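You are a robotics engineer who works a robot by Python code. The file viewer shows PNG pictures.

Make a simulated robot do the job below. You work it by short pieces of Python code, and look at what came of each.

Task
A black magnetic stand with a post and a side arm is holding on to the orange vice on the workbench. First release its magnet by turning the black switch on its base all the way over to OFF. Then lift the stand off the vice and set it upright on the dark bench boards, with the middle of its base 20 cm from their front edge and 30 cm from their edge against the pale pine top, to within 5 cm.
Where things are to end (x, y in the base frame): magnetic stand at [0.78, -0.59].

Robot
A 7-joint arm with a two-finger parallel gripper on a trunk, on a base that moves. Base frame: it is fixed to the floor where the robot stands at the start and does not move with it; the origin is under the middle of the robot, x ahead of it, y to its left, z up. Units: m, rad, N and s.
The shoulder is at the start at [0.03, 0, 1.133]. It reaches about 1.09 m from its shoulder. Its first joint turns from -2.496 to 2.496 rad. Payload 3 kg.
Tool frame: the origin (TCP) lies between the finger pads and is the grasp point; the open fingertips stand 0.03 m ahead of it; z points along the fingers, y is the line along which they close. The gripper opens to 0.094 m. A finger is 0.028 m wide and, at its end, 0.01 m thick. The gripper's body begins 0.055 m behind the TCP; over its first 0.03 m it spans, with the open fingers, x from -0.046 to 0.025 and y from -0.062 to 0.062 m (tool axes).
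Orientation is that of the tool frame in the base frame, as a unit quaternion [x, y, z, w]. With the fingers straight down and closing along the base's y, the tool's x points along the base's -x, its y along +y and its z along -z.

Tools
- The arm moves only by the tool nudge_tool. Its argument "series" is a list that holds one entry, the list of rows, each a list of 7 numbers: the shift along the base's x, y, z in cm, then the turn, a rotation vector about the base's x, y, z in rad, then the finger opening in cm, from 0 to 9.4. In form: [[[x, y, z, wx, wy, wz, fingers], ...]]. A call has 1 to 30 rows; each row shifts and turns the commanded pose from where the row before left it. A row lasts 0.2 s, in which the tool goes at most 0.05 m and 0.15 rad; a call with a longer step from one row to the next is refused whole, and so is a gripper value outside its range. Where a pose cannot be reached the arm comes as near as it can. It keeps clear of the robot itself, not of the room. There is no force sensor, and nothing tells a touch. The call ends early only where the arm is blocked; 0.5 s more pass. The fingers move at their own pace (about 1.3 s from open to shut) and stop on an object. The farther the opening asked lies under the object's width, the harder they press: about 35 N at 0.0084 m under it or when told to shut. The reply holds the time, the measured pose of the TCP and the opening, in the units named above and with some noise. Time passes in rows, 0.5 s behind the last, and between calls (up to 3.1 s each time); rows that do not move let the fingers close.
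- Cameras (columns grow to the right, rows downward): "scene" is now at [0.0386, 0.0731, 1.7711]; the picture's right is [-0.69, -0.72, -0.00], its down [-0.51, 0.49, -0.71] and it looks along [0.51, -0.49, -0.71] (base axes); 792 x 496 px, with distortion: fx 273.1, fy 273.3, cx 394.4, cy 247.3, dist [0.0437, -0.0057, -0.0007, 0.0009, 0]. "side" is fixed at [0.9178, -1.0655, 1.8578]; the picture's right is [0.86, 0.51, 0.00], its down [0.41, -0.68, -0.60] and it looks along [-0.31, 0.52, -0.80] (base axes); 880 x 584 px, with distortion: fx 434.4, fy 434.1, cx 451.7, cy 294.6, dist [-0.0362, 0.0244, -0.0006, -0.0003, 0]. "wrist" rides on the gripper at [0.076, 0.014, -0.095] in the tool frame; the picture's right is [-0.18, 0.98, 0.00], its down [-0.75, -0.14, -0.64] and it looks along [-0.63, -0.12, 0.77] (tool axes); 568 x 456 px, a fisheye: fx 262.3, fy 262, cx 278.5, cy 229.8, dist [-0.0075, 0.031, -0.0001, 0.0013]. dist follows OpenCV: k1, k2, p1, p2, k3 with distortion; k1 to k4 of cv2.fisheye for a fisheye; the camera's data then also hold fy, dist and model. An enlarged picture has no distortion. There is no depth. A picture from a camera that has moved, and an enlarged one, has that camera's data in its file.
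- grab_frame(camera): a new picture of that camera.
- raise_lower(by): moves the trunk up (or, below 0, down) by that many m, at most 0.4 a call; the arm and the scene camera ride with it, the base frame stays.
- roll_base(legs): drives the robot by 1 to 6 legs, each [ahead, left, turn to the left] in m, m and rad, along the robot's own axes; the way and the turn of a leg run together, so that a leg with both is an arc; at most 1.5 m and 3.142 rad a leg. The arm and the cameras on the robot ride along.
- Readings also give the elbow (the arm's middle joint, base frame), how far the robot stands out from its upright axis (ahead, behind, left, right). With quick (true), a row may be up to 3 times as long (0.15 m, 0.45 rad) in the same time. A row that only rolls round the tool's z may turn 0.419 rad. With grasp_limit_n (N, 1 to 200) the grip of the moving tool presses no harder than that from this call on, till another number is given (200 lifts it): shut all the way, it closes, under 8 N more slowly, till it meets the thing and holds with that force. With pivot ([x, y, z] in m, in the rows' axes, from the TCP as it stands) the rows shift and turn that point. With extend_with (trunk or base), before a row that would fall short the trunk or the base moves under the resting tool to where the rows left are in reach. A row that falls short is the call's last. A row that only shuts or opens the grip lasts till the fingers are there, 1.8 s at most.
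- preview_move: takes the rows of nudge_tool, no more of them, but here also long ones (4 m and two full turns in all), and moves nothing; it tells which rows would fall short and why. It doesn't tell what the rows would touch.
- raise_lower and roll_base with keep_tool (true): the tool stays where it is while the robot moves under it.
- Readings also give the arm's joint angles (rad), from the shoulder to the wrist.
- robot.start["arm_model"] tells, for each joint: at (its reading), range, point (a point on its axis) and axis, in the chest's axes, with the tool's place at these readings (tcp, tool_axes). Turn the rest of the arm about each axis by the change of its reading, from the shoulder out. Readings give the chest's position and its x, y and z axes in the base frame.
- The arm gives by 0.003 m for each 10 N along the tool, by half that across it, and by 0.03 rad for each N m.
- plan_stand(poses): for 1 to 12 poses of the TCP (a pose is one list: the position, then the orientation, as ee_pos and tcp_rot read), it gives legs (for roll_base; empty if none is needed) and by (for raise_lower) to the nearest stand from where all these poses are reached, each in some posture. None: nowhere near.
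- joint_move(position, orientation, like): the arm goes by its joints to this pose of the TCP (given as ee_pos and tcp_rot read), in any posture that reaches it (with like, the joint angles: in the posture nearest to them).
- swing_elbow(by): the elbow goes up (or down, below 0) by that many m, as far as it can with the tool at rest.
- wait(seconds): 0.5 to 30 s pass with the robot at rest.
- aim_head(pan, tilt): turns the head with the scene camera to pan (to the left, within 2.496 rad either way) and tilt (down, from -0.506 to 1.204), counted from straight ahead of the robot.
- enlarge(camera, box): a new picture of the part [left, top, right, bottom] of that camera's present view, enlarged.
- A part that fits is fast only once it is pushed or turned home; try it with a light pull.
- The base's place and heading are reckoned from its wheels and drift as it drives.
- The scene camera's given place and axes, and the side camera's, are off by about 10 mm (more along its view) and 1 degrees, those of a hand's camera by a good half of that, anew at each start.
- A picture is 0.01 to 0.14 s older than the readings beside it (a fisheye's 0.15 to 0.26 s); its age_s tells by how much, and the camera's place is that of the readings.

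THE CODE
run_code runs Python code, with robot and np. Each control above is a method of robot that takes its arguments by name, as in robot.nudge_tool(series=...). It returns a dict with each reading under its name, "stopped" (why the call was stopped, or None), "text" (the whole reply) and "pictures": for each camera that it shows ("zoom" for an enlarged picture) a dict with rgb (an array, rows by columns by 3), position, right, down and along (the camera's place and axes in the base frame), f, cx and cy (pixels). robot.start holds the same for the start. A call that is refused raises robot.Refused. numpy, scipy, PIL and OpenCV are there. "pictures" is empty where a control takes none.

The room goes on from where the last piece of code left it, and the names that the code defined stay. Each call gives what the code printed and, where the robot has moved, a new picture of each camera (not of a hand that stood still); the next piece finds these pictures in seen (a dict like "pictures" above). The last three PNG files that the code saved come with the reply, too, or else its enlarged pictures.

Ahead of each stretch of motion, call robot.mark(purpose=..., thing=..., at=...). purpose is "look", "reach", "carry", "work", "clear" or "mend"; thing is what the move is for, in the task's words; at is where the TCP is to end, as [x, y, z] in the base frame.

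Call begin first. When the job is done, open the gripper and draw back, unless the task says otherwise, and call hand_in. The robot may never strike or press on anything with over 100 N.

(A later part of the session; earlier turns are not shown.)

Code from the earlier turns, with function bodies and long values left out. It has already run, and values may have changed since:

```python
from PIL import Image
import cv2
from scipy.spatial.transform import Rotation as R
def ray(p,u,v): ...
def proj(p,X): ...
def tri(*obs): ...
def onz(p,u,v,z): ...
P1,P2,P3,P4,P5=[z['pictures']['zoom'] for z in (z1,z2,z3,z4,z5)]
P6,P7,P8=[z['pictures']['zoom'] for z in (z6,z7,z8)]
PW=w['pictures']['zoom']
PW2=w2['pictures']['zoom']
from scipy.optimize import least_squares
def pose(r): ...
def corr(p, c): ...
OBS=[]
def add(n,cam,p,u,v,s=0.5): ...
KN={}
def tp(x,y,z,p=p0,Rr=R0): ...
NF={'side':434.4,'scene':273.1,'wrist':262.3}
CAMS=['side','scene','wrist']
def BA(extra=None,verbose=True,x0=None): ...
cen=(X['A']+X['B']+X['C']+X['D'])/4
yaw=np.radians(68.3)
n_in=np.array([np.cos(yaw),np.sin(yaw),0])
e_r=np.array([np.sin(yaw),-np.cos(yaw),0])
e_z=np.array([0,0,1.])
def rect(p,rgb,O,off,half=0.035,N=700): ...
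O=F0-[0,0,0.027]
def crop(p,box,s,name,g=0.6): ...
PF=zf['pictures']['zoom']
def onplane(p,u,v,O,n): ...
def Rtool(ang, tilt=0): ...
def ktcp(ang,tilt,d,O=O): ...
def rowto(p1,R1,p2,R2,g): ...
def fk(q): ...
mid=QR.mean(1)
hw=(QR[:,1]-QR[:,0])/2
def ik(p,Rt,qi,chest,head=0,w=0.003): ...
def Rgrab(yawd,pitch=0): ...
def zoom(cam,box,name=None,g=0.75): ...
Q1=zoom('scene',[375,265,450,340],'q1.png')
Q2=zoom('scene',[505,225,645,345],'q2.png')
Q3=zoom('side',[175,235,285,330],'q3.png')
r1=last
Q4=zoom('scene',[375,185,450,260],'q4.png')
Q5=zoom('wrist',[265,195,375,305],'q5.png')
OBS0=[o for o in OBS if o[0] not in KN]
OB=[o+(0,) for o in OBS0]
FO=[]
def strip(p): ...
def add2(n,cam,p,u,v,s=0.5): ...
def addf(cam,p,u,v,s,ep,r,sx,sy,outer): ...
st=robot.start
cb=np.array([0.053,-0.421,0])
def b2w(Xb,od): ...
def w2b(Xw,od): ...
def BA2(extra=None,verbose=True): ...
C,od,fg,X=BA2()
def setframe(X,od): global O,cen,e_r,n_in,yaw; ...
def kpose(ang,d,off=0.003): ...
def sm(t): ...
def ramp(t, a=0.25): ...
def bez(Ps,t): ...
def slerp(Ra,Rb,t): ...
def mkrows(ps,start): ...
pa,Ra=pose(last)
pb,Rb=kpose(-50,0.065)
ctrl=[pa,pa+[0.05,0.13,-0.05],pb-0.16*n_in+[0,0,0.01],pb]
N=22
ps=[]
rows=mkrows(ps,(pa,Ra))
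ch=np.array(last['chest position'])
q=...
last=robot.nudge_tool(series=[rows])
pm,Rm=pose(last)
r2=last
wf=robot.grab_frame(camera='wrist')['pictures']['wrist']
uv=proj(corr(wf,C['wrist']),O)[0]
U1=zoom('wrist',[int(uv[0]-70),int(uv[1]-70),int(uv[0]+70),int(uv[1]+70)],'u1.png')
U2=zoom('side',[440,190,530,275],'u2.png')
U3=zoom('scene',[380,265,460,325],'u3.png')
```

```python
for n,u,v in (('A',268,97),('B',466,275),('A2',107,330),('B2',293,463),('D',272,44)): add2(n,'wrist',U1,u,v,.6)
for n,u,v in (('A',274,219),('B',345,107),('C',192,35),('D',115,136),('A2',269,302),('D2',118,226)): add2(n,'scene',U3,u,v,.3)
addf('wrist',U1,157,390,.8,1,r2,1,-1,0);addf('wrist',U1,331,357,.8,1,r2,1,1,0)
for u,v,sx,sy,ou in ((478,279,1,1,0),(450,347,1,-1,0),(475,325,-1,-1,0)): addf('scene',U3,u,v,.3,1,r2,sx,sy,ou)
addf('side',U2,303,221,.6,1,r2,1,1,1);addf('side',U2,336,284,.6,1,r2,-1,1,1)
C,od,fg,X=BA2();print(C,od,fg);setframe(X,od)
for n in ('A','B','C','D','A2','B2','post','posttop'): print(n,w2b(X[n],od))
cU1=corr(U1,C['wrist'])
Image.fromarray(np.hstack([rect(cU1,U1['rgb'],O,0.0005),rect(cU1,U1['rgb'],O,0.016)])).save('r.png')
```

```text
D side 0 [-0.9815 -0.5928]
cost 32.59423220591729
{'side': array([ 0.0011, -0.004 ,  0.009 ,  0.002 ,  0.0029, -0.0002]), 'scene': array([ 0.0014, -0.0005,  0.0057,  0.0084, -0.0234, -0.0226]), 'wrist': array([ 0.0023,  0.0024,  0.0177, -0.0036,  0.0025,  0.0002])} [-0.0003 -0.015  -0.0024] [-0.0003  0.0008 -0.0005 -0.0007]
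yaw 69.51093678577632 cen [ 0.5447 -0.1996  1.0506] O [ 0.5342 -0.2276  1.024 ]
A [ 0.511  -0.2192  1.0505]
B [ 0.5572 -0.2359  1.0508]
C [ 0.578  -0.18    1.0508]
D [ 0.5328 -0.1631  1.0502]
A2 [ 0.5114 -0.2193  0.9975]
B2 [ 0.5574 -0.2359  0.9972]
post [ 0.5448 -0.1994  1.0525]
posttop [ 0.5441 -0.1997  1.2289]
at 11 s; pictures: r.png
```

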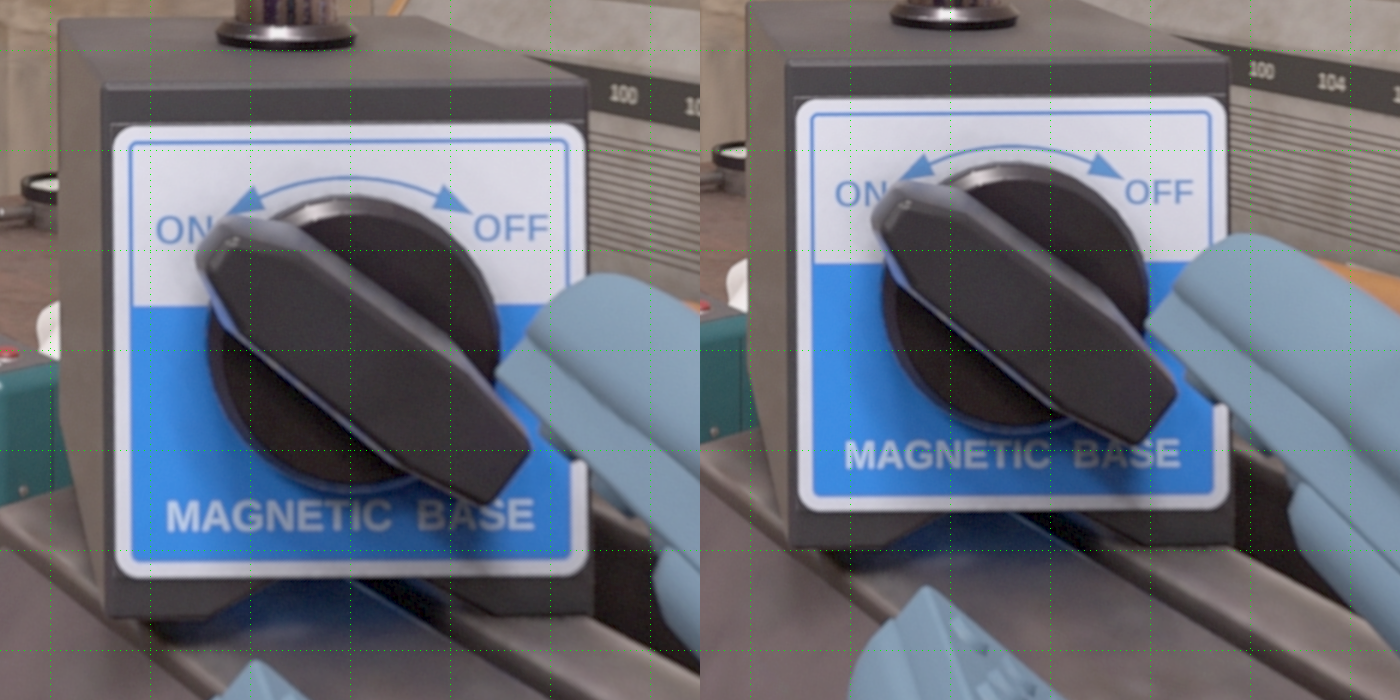

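```python
O=O+0.0003*e_r+0.0004*e_z
pa,Ra=pose(last);pb,Rb=kpose(-51,0.0055,0.002)
N=8;ps=[]
pa_on=pb-((pb-pa)@n_in)*n_in
for i in range(1,N+1):
    t=ramp(i/N,0.35);ps.append((pa+(pa_on-pa)*sm(t/0.6)+(pb-pa_on)*t,slerp(Ra,Rb,sm(t/0.6)),2.2))
rows=mkrows(ps,(pa,Ra))
robot.mark(purpose='reach',thing='black switch on the magnetic stand',at=[float(v) for v in pb])
last=robot.nudge_tool(series=[rows]);print(last['text'])
pm,Rm=pose(last);print(pm-pb,(Rm*Rb.inv()).as_rotvec());r3=last
wf=robot.grab_frame(camera='wrist')['pictures']['wrist']
uv=proj(corr(wf,C['wrist']),O)[0];print(uv)
V1=zoom('wrist',[int(uv[0]-85),int(uv[1]-85),int(uv[0]+85),int(uv[1]+85)],'u1.png')
V2=zoom('side',[440,190,530,260],'u2.png')
V3=zoom('scene',[380,265,460,325],'u3.png')
```

```text
8 rows; max step 1.15 0.009
t: 13.3
ee_pos: [0.5211, -0.2587, 1.0251]
tcp_rot: [0.351, 0.613, 0.699, -0.114]
gripper_width: 0.0222
joint angles: [0.126, 0.353, 0.51, 0.559, 0.942, 0.337, -0.911]
elbow: [0.3891, -0.6175, 1.1986]
joints allow a turn about the tool's z of: [4.014, -2.094]
trunk travel left (down, up): [-0.135, 0.255]
robot x, y, heading: [0.0491, -0.4193, 0.007]
stands out: [0.503, 0.276, 0.263, 0.281]
chest position: [0.0535, -0.4183, 1.1256]
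chest axes: [[1.0, 0.0045, -0.0023], [-0.0045, 1.0, 0.0002], [0.0023, -0.0002, 1.0]]
head pan, tilt: [0.15, 0.85]
[ 0.0005  0.0017 -0.0006] [ 0.0028  0.     -0.0008]
[276.8398 182.1833]
at 13 s; pictures: scene, wrist, side, u1.png, u2.png, u3.png
```

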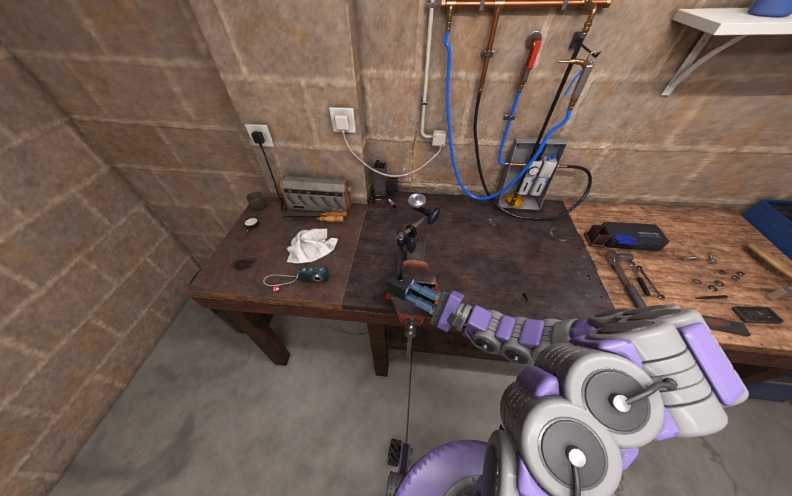

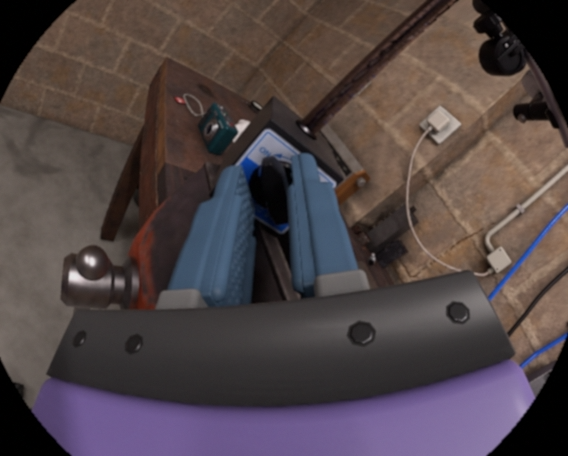

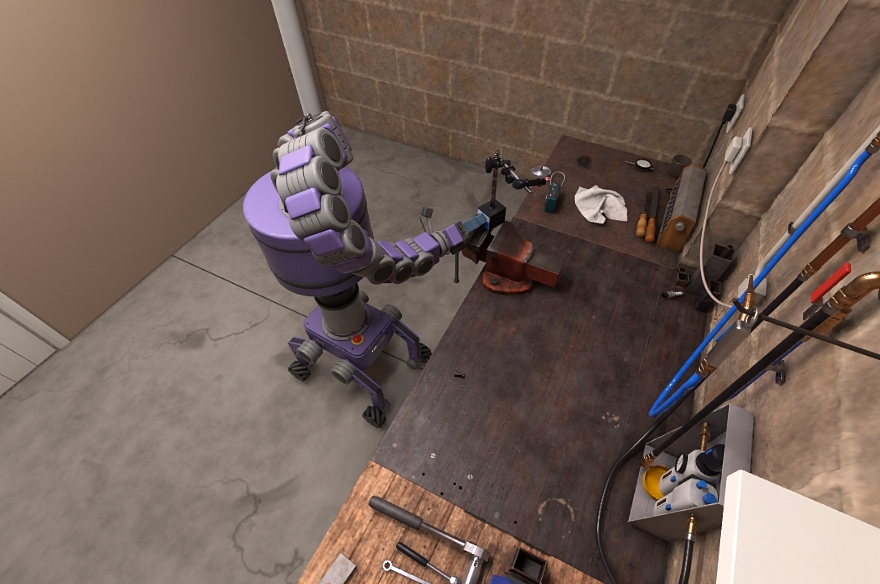

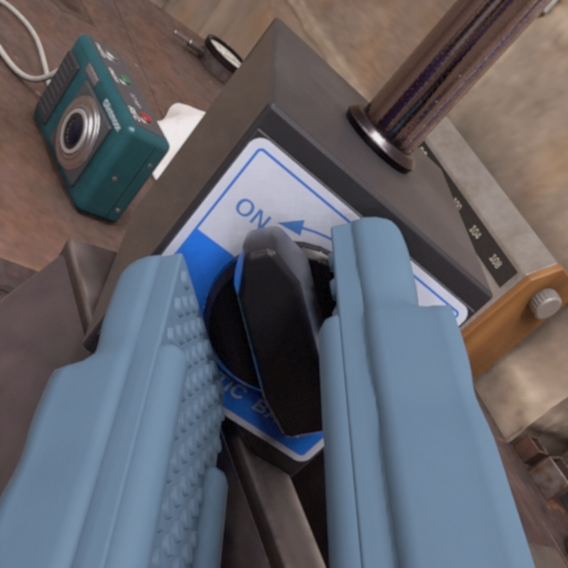

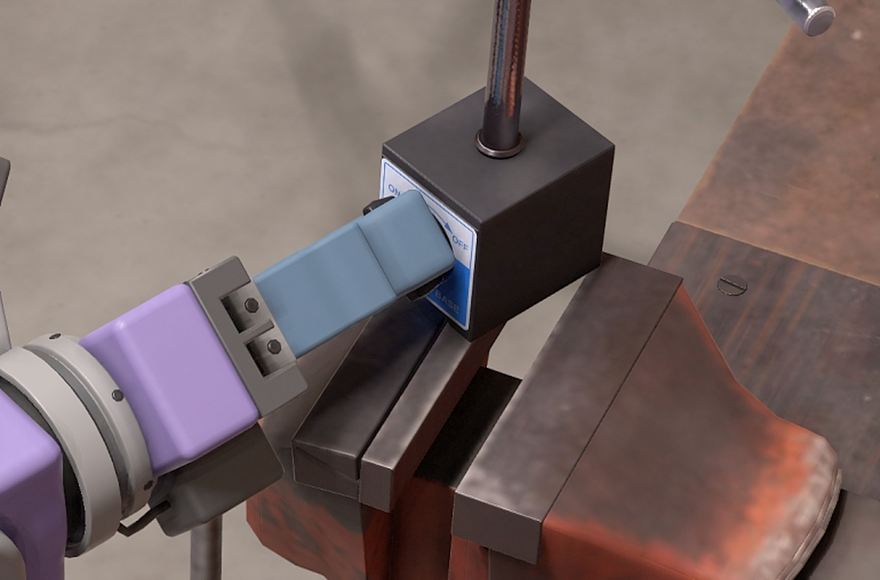

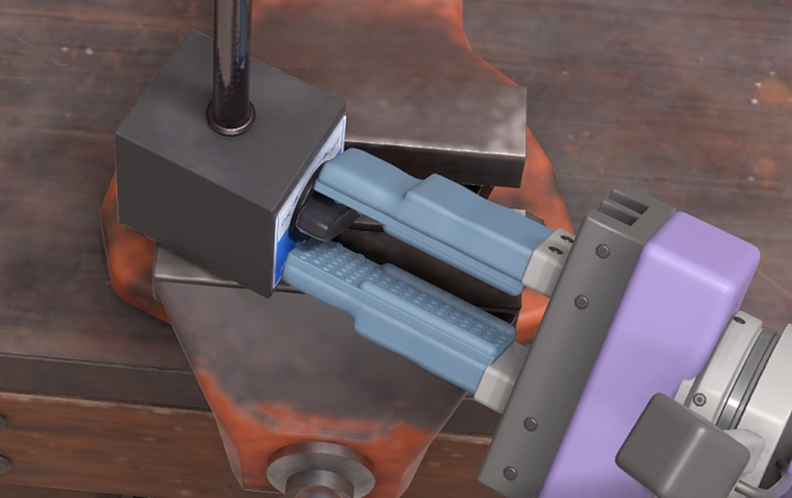

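```python
for n,u,v in (('A',273,103),('B',493,297),('B2',293,475),('D',275,18)): add2(n,'wrist',V1,u,v,.6)
for n,u,v in (('A',276,214),('B',347,102),('C',194,31),('D',117,131),('A2',271,297),('D2',120,221)): add2(n,'scene',V3,u,v,.3)
addf('wrist',V1,182,254,.8,1,r3,1,-1,0);addf('wrist',V1,332,228,.8,1,r3,1,1,0)
for u,v,sx,sy,ou in ((314,188,1,1,0),(289,257,1,-1,0)): addf('scene',V3,u,v,.3,1,r3,sx,sy,ou)
addf('side',V2,418,188,.6,1,r3,1,1,1);addf('side',V2,456,263,.6,1,r3,-1,1,1)
C,od,fg,X=BA2();print(C,od,fg);setframe(X,od)
O=O+0.0003*e_r+0.0004*e_z
print('knob centre in tool',Rm.inv().apply(O-pm))
cV1=corr(V1,C['wrist'])
Image.fromarray(np.hstack([rect(cV1,V1['rgb'],O,0.0005),rect(cV1,V1['rgb'],O,0.016)])).save('r.png')
print('at OFF, reach check:',robot.preview_move(series=[[rowto(pm,Rm,*kpose(60,0.005,0.002),0)]])['text'])
```

```text
D side 0 [-0.9019 -0.3053]
A wrist 1 [0.1523 2.6138]
B wrist 1 [-0.2476  2.4153]
B2 wrist 1 [-0.002   1.0871]
D wrist 1 [-0.0129  1.8933]
A wrist 1 [-0.5513 -1.5472]
D wrist 1 [ 0.5676 -1.7233]
finger wrist 0 -1 -1 0 [-2.2869  1.6115]
finger wrist 0 1 -1 0 [-3.3105  0.3626]
finger wrist 1 1 -1 0 [-1.5963  0.5713]
finger wrist 1 1 -1 0 [ 2.0576 -0.9538]
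finger wrist 1 1 1 0 [ 2.36   -1.1772]
finger scene 1 1 -1 0 [ 0.0488 -0.6724]
cost 79.5645630646758
{'side': array([ 0.0027, -0.0034,  0.0044,  0.0002,  0.003 , -0.0012]), 'scene': array([-0.0008,  0.0005,  0.0041,  0.0112, -0.0222, -0.0245]), 'wrist': array([ 0.003 , -0.0001,  0.0198, -0.0118,  0.0005,  0.0007])} [ 0.0006 -0.0171 -0.0019] [-0.0003  0.0007  0.0008 -0.0007]
yaw 69.54627594782558 cen [ 0.5467 -0.1984  1.0492] O [ 0.536  -0.2265  1.0231]
knob centre in tool [-0.0034  0.0006  0.0354]
at OFF, reach check: every row is in reach
at 13 s; pictures: scene, wrist, side, r.png
```

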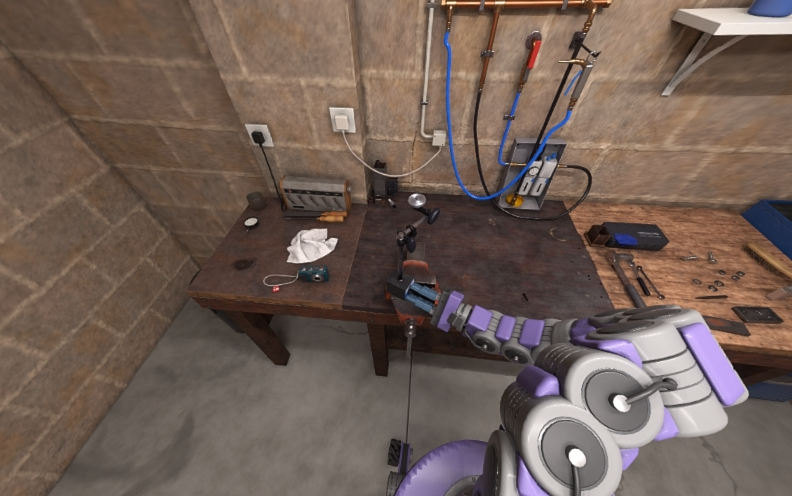

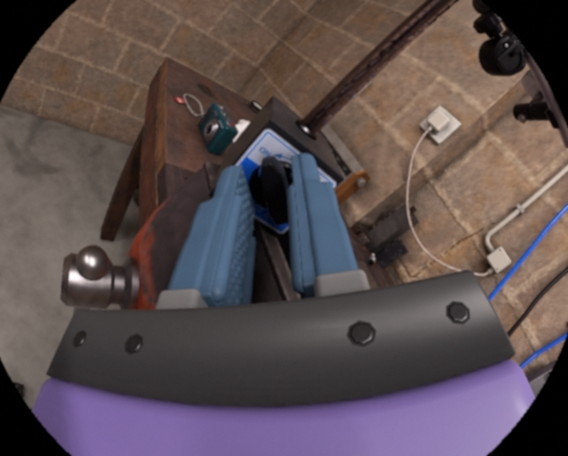

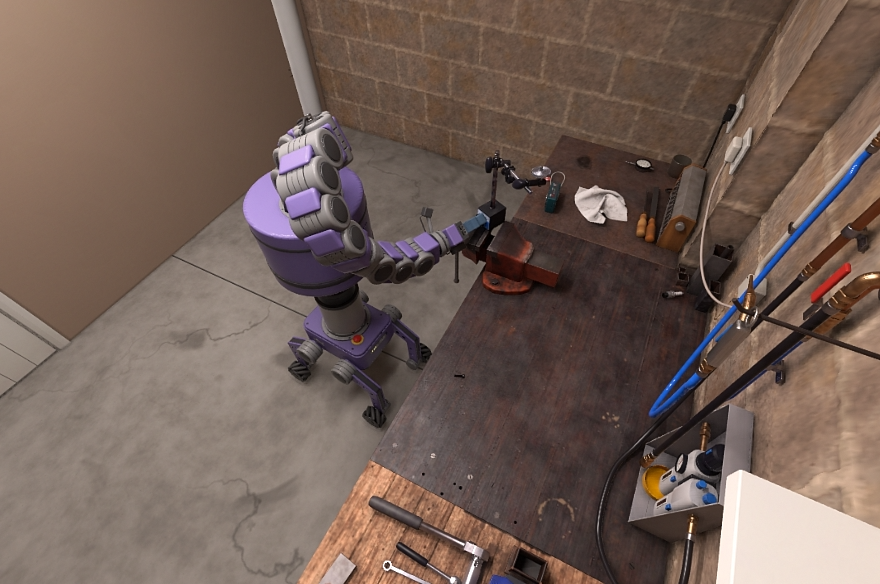

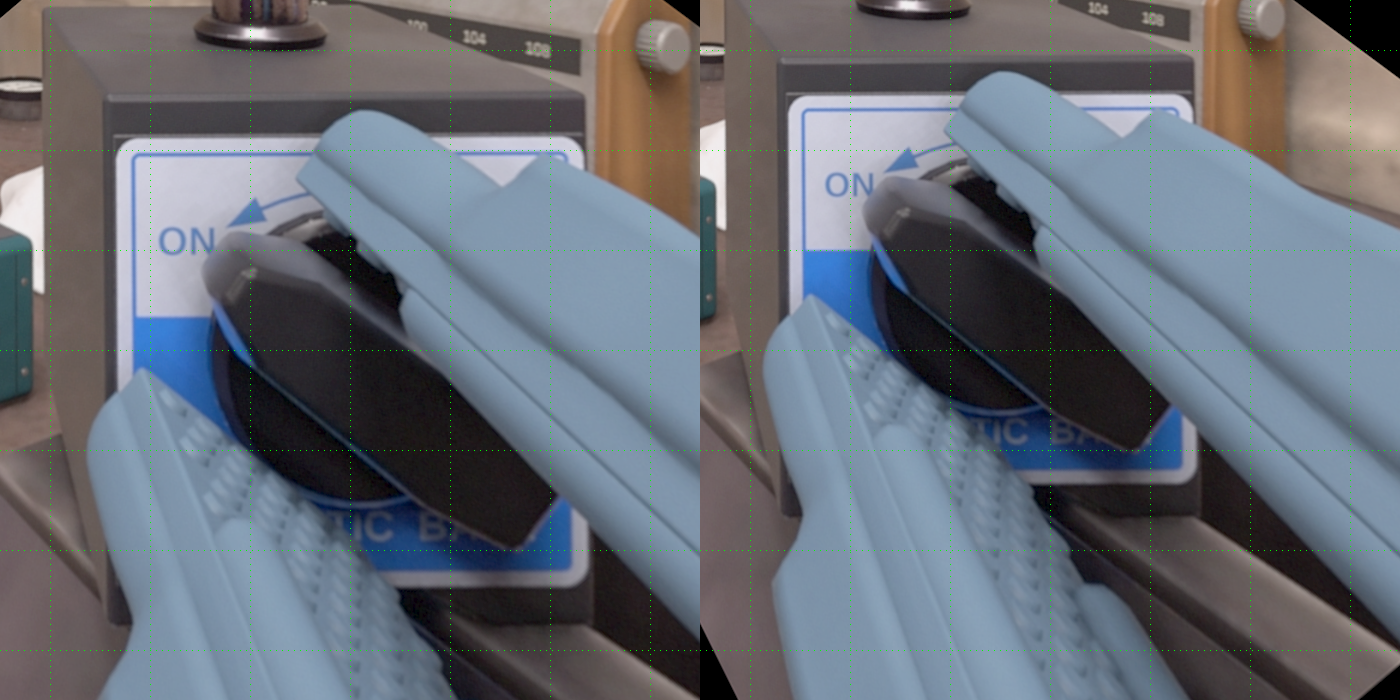

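```python
g=robot.grab_frame(camera='wrist');print({k:v for k,v in g.items() if k!='pictures'})
V1b=zoom('wrist',[191,97,361,267],'u1.png')
print(strip(V1),strip(V1b),strip(U1))
for p,r in ((V1,r3),(U1,r2),(Q5,r1),(PW,st),(V1b,r3)):
    a,b=pose(r);print(b.inv().apply(p['position']-a),b.inv().apply(p['along']),b.inv().apply(p['right']))
print(np.abs(V1['rgb'].astype(int)-V1b['rgb']).mean())
print(r3['pictures'].keys())
```

```text
{'stopped': None, 'text': 'taken', 'taken': ''}
{'position': array([ 0.4396, -0.3298,  1.0839]), 'right': array([ 0.7133, -0.2685,  0.6474]), 'down': array([ 0.2403, -0.7741, -0.5858]), 'along': array([ 0.6583,  0.5734, -0.4877]), 'f': 769.0, 'cx': 292.8, 'cy': 449.3, 'age_s': 0.226} {'position': array([ 0.4396, -0.3298,  1.0839]), 'right': array([ 0.7133, -0.2685,  0.6474]), 'down': array([ 0.2403, -0.7741, -0.5858]), 'along': array([ 0.6583,  0.5734, -0.4877]), 'f': 769.0, 'cx': 292.8, 'cy': 449.3, 'age_s': 0.226} {'position': array([ 0.4185, -0.3854,  1.0859]), 'right': array([ 0.7266, -0.2719,  0.631 ]), 'down': array([ 0.2249, -0.7737, -0.5924]), 'along': array([ 0.6492,  0.5723, -0.501 ]), 'f': 898.9, 'cx': 285.8, 'cy': 618.6, 'age_s': 0.226}
[ 0.0771  0.0135 -0.095 ] [-0.6311 -0.1185  0.7666] [-0.1839  0.983   0.0004]
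[ 0.0769  0.0148 -0.0935] [-0.6315 -0.1187  0.7662] [-0.1849  0.9828 -0.0003]
[ 0.0776  0.014  -0.0944] [-0.6302 -0.1178  0.7674] [-0.1842  0.9828 -0.0005]
[ 0.0775  0.0157 -0.0951] [-0.6309 -0.1175  0.7669] [-0.1836  0.983  -0.0003]
[ 0.0771  0.0135 -0.095 ] [-0.6311 -0.1185  0.7666] [-0.1839  0.983   0.0004]
4.662420237386762
dict_keys([])
at 13 s; pictures: u1.png
```

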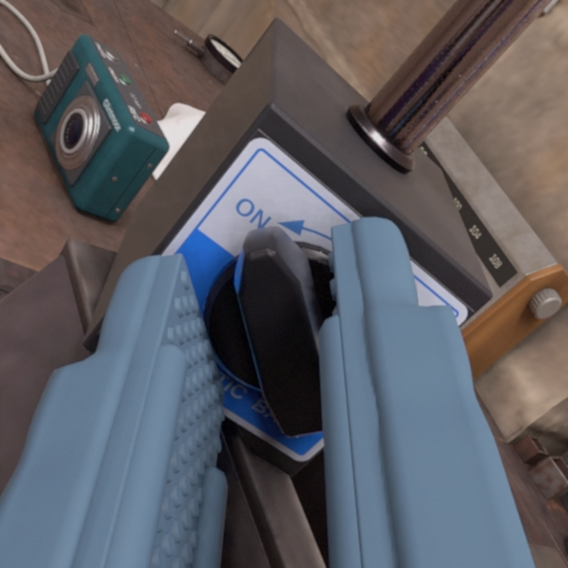

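```python
offs=[];Ms=[]
for p,r in ((V1,r3),(U1,r2),(Q5,r1),(PW,st)):
    a,b=pose(r);offs.append(b.inv().apply(p['position']-a));Ms.append(b.inv()*R.from_matrix(np.stack([p['right'],p['down'],p['along']],1)))
camoff=np.array([0.0765,0.0143,-0.0948]);camR=R.concatenate(Ms).mean()
def tpose(p):
    Rt=R.from_matrix(np.stack([p['right'],p['down'],p['along']],1))*camR.inv()
    return np.array(p['position'])-Rt.apply(camoff),Rt
TP={tuple(pose(r)[0]):tpose(p) for p,r in ((V1,r3),(U1,r2),(Q5,r1),(PW,st))}
FO=[o[:6]+TP.get(tuple(o[6]),o[6:8])+o[8:] for o in FO]
C,od,fg,X=BA2();print(C,od,fg);setframe(X,od)
O=O+0.0003*e_r+0.0004*e_z
pm,Rm=tpose(V1);print(pm)
print('knob centre in tool',Rm.inv().apply(O-pm))
# PnP of the base corners in each wrist view, expressed in the tool frame
Xb={n:w2b(X[n],od) for n in X}
for P_ in (U1,V1):
    ob=[o for o in OB if o[1]=='wrist' and o[2]['f']==P_['f']]
    cp=corr(P_,C['wrist'])
    s=least_squares(lambda d:(proj(cp,np.array([Xb[o[0]] for o in ob])+d)-[[o[3],o[4]] for o in ob]).ravel(),np.zeros(3),x_scale=0.001)
    a,b=tpose(P_);print(s.x,s.fun.round(1),b.inv().apply(O+s.x-a))
```

```text
D side 0 [-0.917 -0.317]
A wrist 1 [0.1035 2.6819]
B wrist 1 [-0.3225  2.4292]
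B2 wrist 1 [-0.0259  1.1214]
D wrist 1 [-0.0547  1.9294]
A wrist 1 [-0.5292 -1.5164]
B wrist 1 [ 0.6737 -1.0502]
B2 wrist 1 [-0.0088 -1.0541]
D wrist 1 [ 0.5729 -1.6393]
cost 63.828232392564544
{'side': array([ 0.0035, -0.0031,  0.0027,  0.0008,  0.0023, -0.0003]), 'scene': array([-0.0021,  0.0003,  0.0042,  0.0112, -0.0212, -0.0247]), 'wrist': array([ 0.0031, -0.0007,  0.0188, -0.0127,  0.0004,  0.0013])} [ 0.0007 -0.0168 -0.0029] [-0.0002  0.0007  0.0007 -0.0005]
yaw 69.57185918139517 cen [ 0.5465 -0.1979  1.0498] O [ 0.5359 -0.2261  1.0236]
[ 0.5201 -0.2586  1.0248]
knob centre in tool [-0.0034  0.0017  0.036 ]
[-0.001  -0.0003  0.0011] [ 0.4  0.8  0.5  2.4 -1.  -3.2  0.1  0.  -0.1 -0.2] [-0.0027  0.0027  0.0953]
[ 0.0005  0.     -0.0006] [-1.6  0.9  0.8  0.4 -0.2 -1.   1.6 -0.7] [-0.0042  0.0015  0.0362]
at 13 s; pictures: none, as the robot has not moved
```

```python
O=pm+Rm.apply([-0.0034,0.0014,0.036]);print(O)
pb,Rb=kpose(-51,0.0055,0.002)
print(Rm.inv().apply(pb-pm),(Rb*Rm.inv()).as_rotvec())
rows=[rowto(pm,Rm,pb,Rb,1.6),[0,0,0,0,0,0,0.0]]
robot.mark(purpose='reach',thing='black switch on the magnetic stand',at=[float(v) for v in pb])
last=robot.nudge_tool(series=[rows]);print(last['text'])
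a0,a1=-51,40;N=16
ps=[(*kpose(a0+(a1-a0)*ramp(i/N,0.25),0.0055,0.002),0.0) for i in range(1,N+1)]
rows=mkrows(ps,(pb,Rb))
if 0.005<last['gripper_width']<0.015:
    robot.mark(purpose='work',thing='black switch on the magnetic stand',at=[float(v) for v in ps[-1][0]])
    last=robot.nudge_tool(series=[rows]);print(last['text']);cmd=ps[-1][:2]
def look(tag=''):
    W1=zoom('wrist',[191,87,361,257],'u1.png')
    W2=zoom('side',[470,140,560,240],'u2.png')
    W3=zoom('scene',[380,265,460,325],'u3.png')
    return W1,W2,W3
W1,W2,W3=look()
pm,Rm=tpose(W1);x=Rm.apply([1,0,0]);print('tool angle',np.degrees(np.arctan2(x@e_r,x@e_z)),pm-cmd[0])
```

```text
[ 0.536  -0.2261  1.0238]
[-0.0014  0.0015  0.0005] [-0.0022 -0.      0.0015]
t: 14.0
ee_pos: [0.5231, -0.2598, 1.0255]
tcp_rot: [0.351, 0.612, 0.699, -0.115]
gripper_width: 0.0128
joint angles: [0.12, 0.351, 0.508, 0.555, 0.946, 0.34, -0.902]
elbow: [0.3899, -0.6151, 1.2024]
joints allow a turn about the tool's z of: [4.014, -2.094]
trunk travel left (down, up): [-0.135, 0.255]
robot x, y, heading: [0.0492, -0.4193, 0.007]
stands out: [0.502, 0.276, 0.263, 0.28]
chest position: [0.0531, -0.4187, 1.1256]
chest axes: [[1.0, 0.0045, -0.0019], [-0.0044, 1.0, 0.0005], [0.0019, -0.0005, 1.0]]
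head pan, tilt: [0.15, 0.85]
16 rows; max step 0.03 0.132
t: 17.5
ee_pos: [0.5252, -0.26, 1.0249]
tcp_rot: [0.684, 0.181, 0.409, -0.576]
gripper_width: 0.0127
joint angles: [0.209, 0.358, 0.288, 0.56, 1.264, 0.414, 0.55]
elbow: [0.4303, -0.5927, 1.226]
joints allow a turn about the tool's z of: [2.443, -3.84]
trunk travel left (down, up): [-0.135, 0.255]
robot x, y, heading: [0.0491, -0.4192, 0.007]
stands out: [0.514, 0.276, 0.263, 0.263]
chest position: [0.0548, -0.42, 1.1323]
chest axes: [[1.0, 0.0045, -0.0026], [-0.0045, 1.0, 0.0001], [0.0026, -0.0001, 1.0]]
head pan, tilt: [0.15, 0.85]
tool angle 39.75992941541713 [0.0006 0.0009 0.0008]
at 17 s; pictures: scene, wrist, side, u1.png, u2.png, u3.png
```

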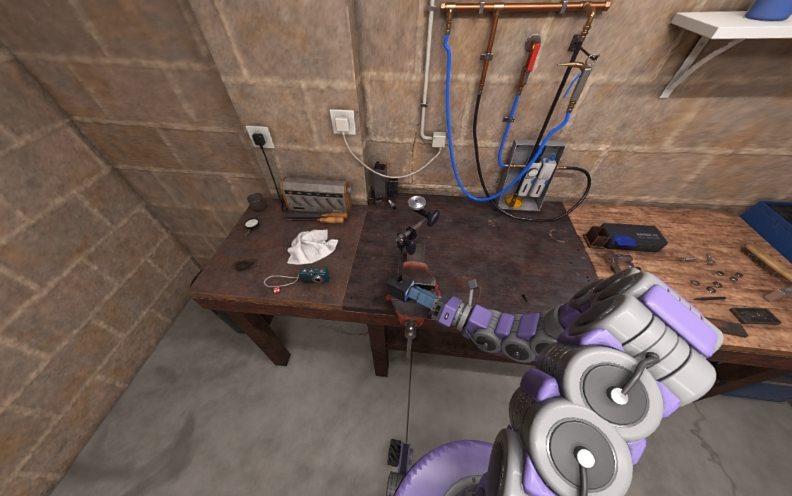

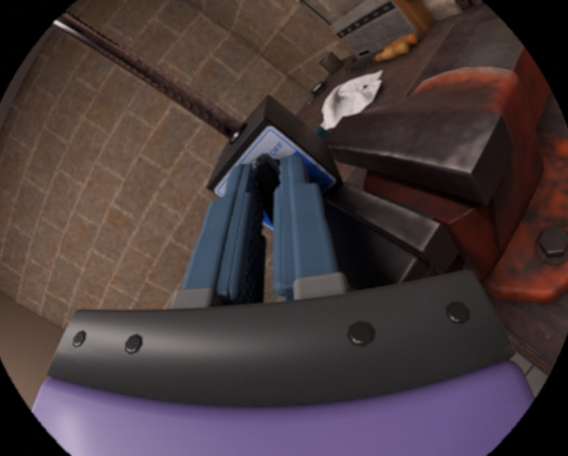

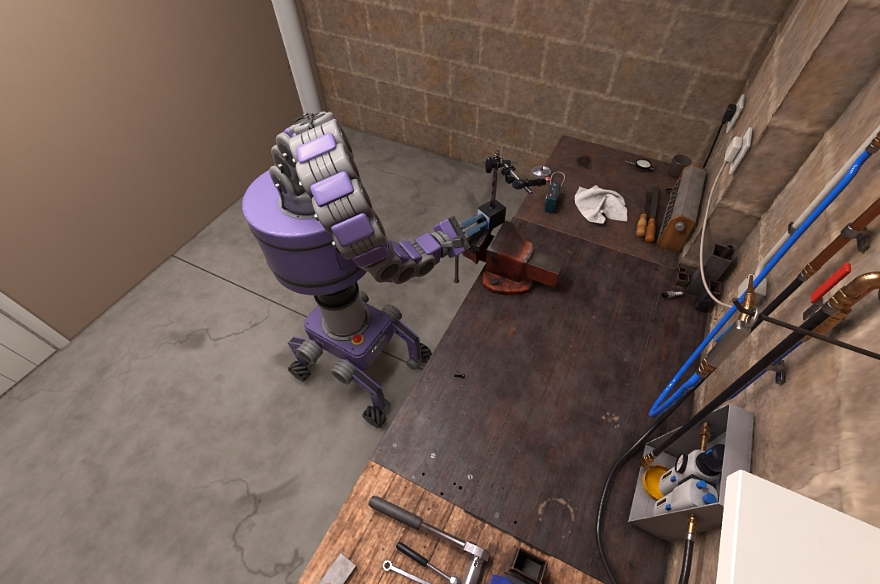

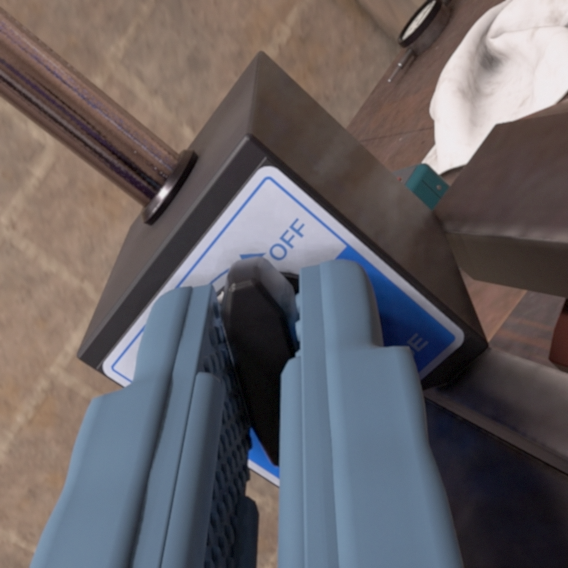

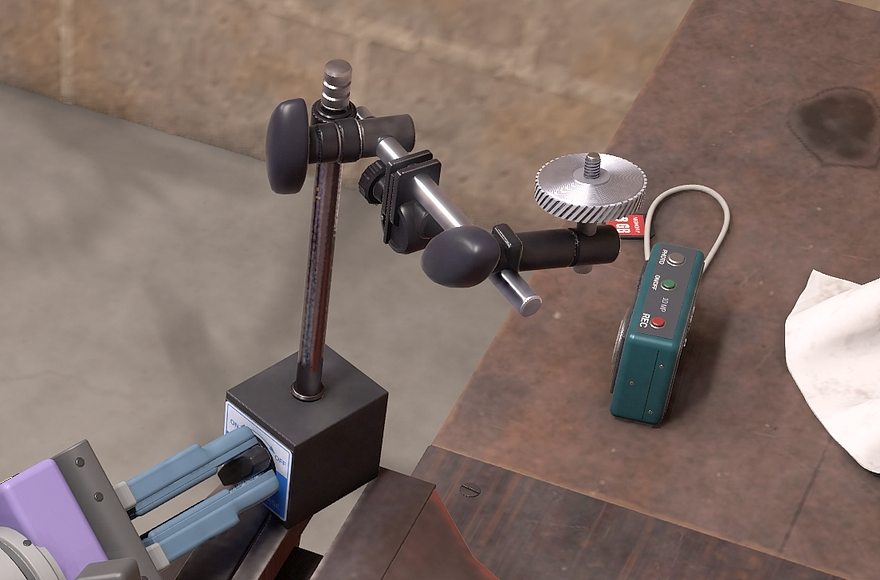

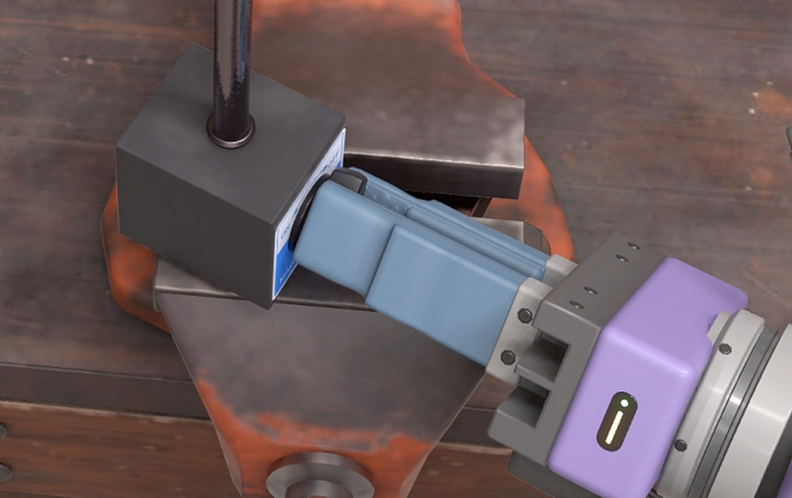

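```python
def shift_px(Pa,Pb,c,h=28):
    a=cv2.cvtColor(Pa['rgb'],cv2.COLOR_RGB2GRAY).astype(np.float32);b=cv2.cvtColor(Pb['rgb'],cv2.COLOR_RGB2GRAY).astype(np.float32)
    t=a[c[1]-h:c[1]+h,c[0]-h:c[0]+h];m=cv2.matchTemplate(b,t,cv2.TM_CCOEFF_NORMED);_,mx,_,l=cv2.minMaxLoc(m)
    sx=(m[l[1],l[0]-1]-m[l[1],l[0]+1])/(2*(m[l[1],l[0]-1]+m[l[1],l[0]+1]-2*mx));sy=(m[l[1]-1,l[0]]-m[l[1]+1,l[0]])/(2*(m[l[1]-1,l[0]]+m[l[1]+1,l[0]]-2*mx))
    return np.round([l[0]+sx-(c[0]-h),l[1]+sy-(c[1]-h),mx],2)
def moved(W2): print('post top',shift_px(P5,W2,(337,85)),'post foot',shift_px(P5,W2,(308,385)),'wheel',shift_px(P5,W2,(592,172)))
moved(W2)
def turn(a0,a1,N):
    global last,cmd,W1,W2,W3,pm,Rm
    ps=[(*kpose(a0+(a1-a0)*sm(i/N),0.0055,0.002),0.0) for i in range(1,N+1)]
    rows=mkrows(ps,kpose(a0,0.0055,0.002))
    robot.mark(purpose='work',thing='black switch on the magnetic stand',at=[float(v) for v in ps[-1][0]])
    last=robot.nudge_tool(series=[rows]);cmd=ps[-1][:2];print(last['stopped'],last['gripper_width'],last['ee_pos'])
    W1,W2,W3=look()
    pm,Rm=tpose(W1);x=Rm.apply([1,0,0]);print('tool angle',np.degrees(np.arctan2(x@e_r,x@e_z)),pm-cmd[0]);moved(W2)
turn(40,52,4)
```

```text
post top [0.06 0.02 0.97] post foot [ 0.04 -0.02  0.98] wheel [-0.05  0.43  0.93]
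4 rows; max step 0.01 0.072
None 0.0127 [0.5253, -0.2601, 1.0245]
tool angle 51.7849625958829 [-0.0011 -0.0006  0.0002]
post top [-1.93 -1.16  0.94] post foot [-0.19 -0.06  0.94] wheel [-2.48 -2.85  0.94]
at 19 s; pictures: scene, wrist, side, u1.png, u2.png, u3.png
```

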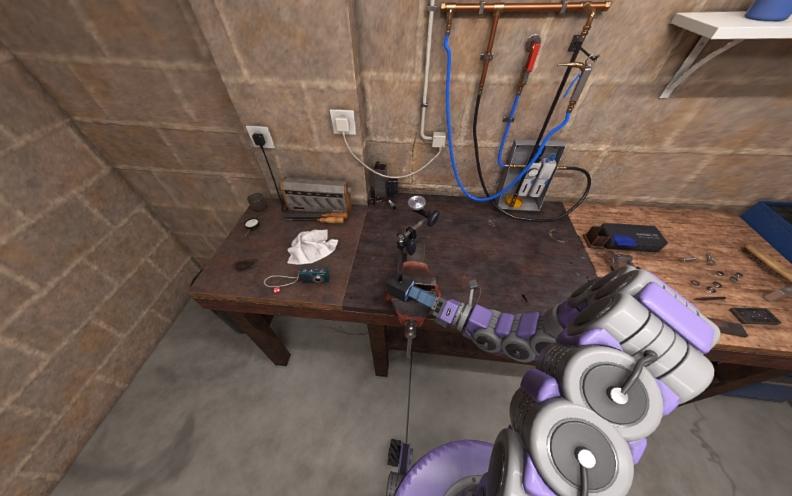

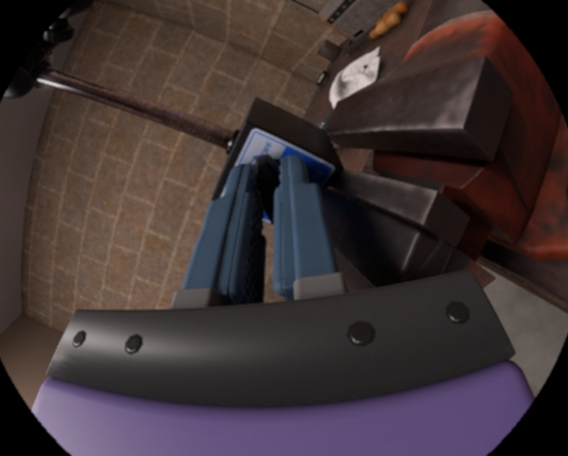

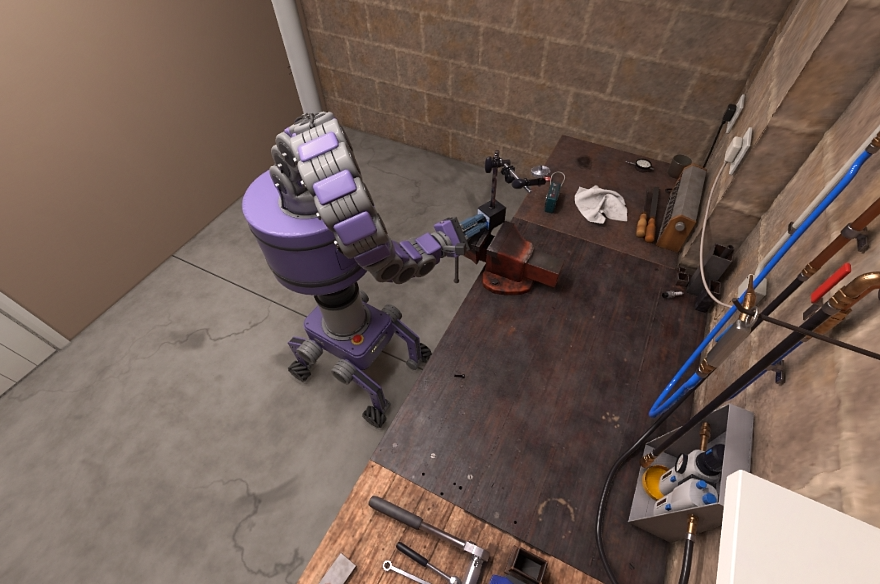

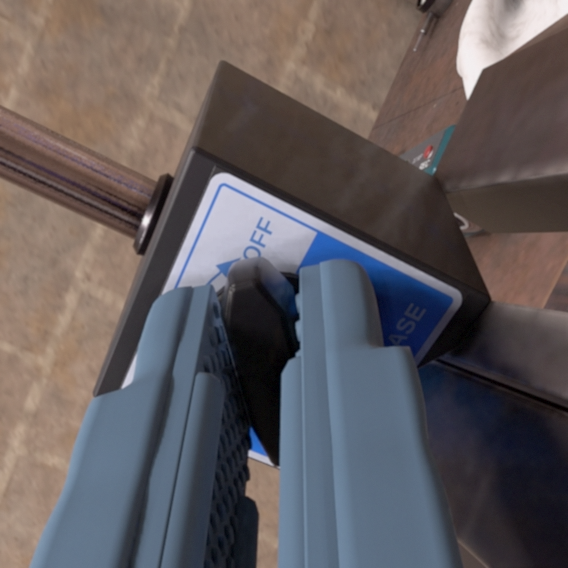

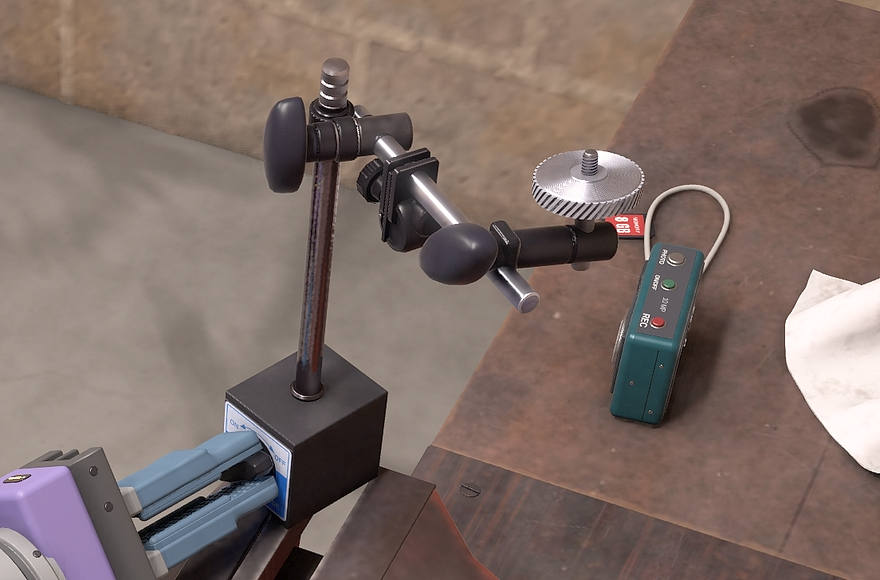

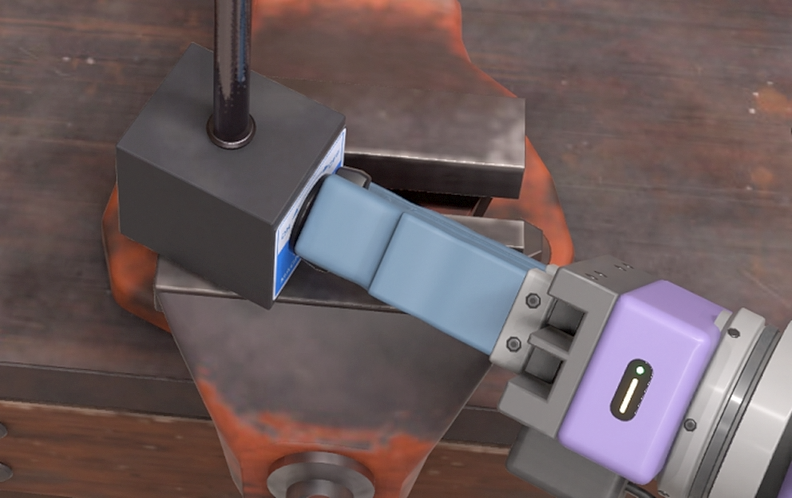

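```python
W2_52=W2;W1_52=W1
turn(52,55,2)
```

```text
2 rows; max step 0.01 0.026
None 0.0127 [0.5265, -0.2604, 1.0253]
tool angle 54.499436421467266 [-0.     -0.0005  0.0014]
post top [6.26 3.7  0.92] post foot [1.91 0.86 0.92] wheel [6.8  8.91 0.93]
at 20 s; pictures: scene, wrist, side, u1.png, u2.png, u3.png
```

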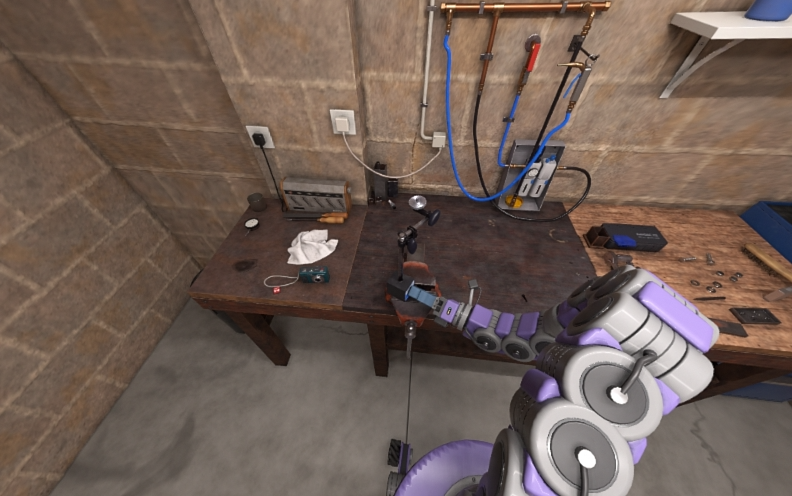

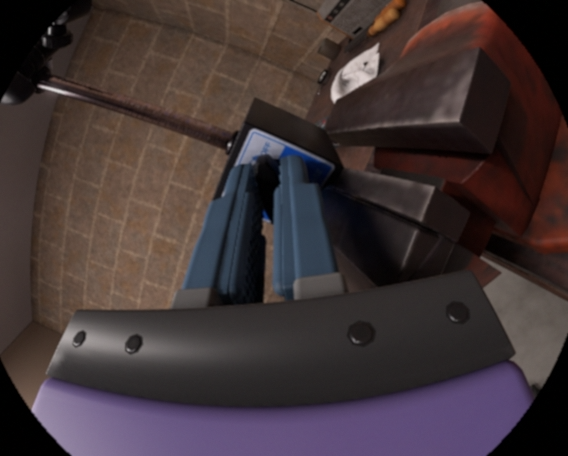

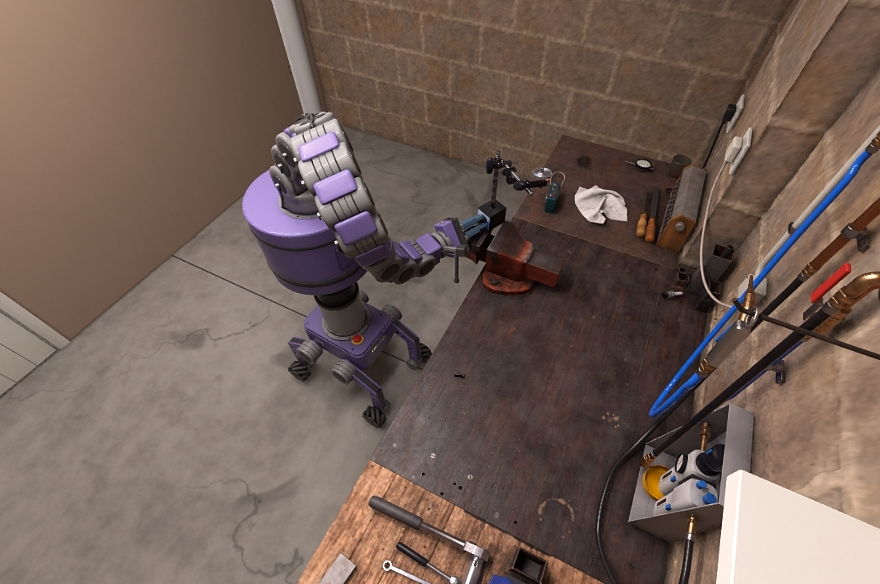

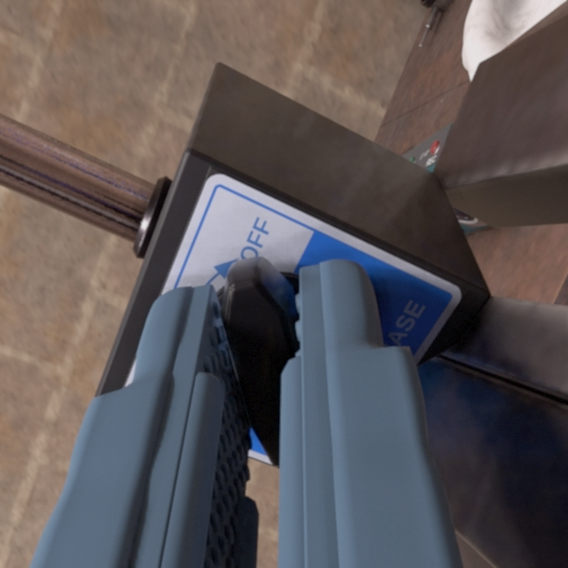

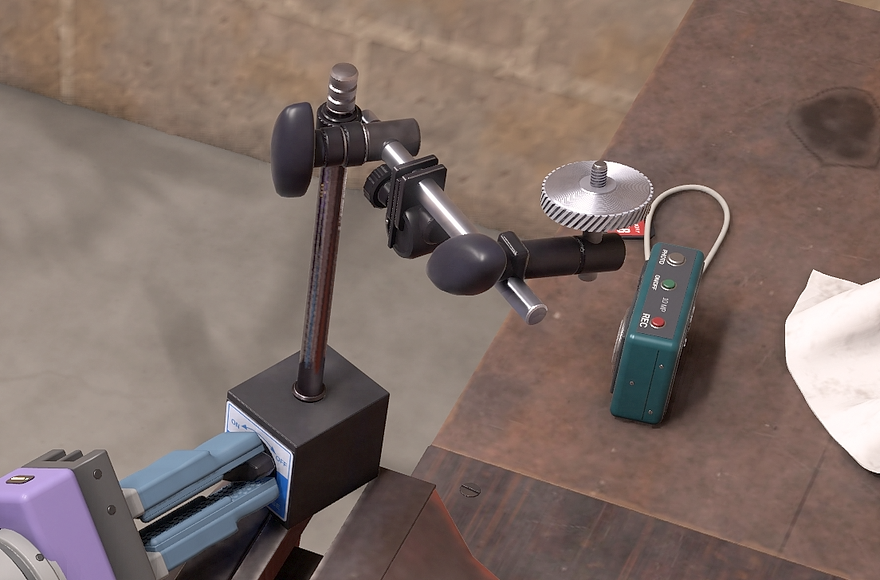

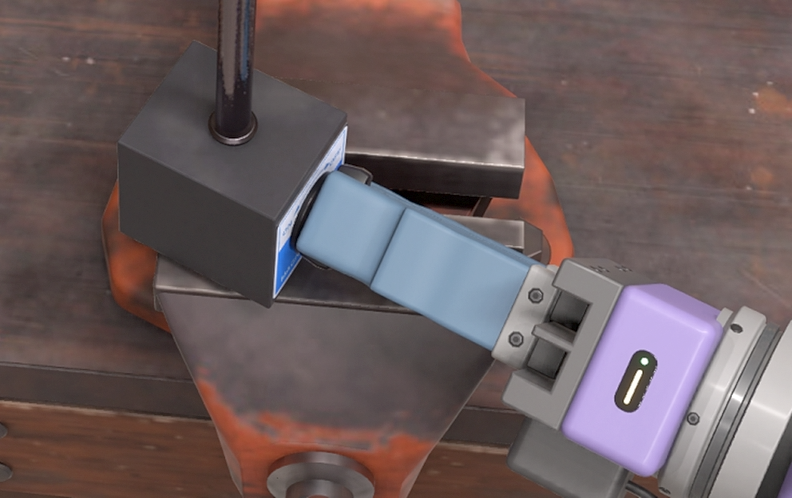

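```python
W2_55=W2;W1_55=W1
def label_angle(P_):
    # slope of the label's OFF-side outer edge, from the bright/dark step
    g=cv2.GaussianBlur(P_['rgb'].max(2).astype(float),(0,0),1.2);pts=[]
    for u in range(240,440,4):
        v0=int(175+(u-217)*0.475);col=g[v0-22:v0+14,u];d=np.gradient(col);k=int(np.argmax(d[1:-1]))+1
        pts.append((u,v0-22+k+0.5*(d[k-1]-d[k+1])/(d[k-1]-2*d[k]+d[k+1])))
    pts=np.array(pts);c=np.polyfit(*pts.T,1);e=pts[:,1]-np.polyval(c,pts[:,0]);m=np.abs(e)<max(0.5,2*np.median(np.abs(e)));c=np.polyfit(*pts[m].T,1)
    return round(np.degrees(np.arctan(c[0])),2),int(m.sum())
turn(55,57,2)
print([label_angle(P_) for P_ in (W1_52,W1_55,W1)])
```

```text
2 rows; max step 0.0 0.017
None 0.0127 [0.5274, -0.2622, 1.0255]
tool angle 56.23106499659636 [ 0.0018 -0.0006  0.0017]
post top [16.48  9.71  0.88] post foot [4.7  1.95 0.87] wheel [17.96 23.42  0.86]
[(np.float64(26.9), 50), (np.float64(25.54), 50), (np.float64(25.53), 50)]
at 21 s; pictures: scene, wrist, side, u1.png, u2.png, u3.png
```

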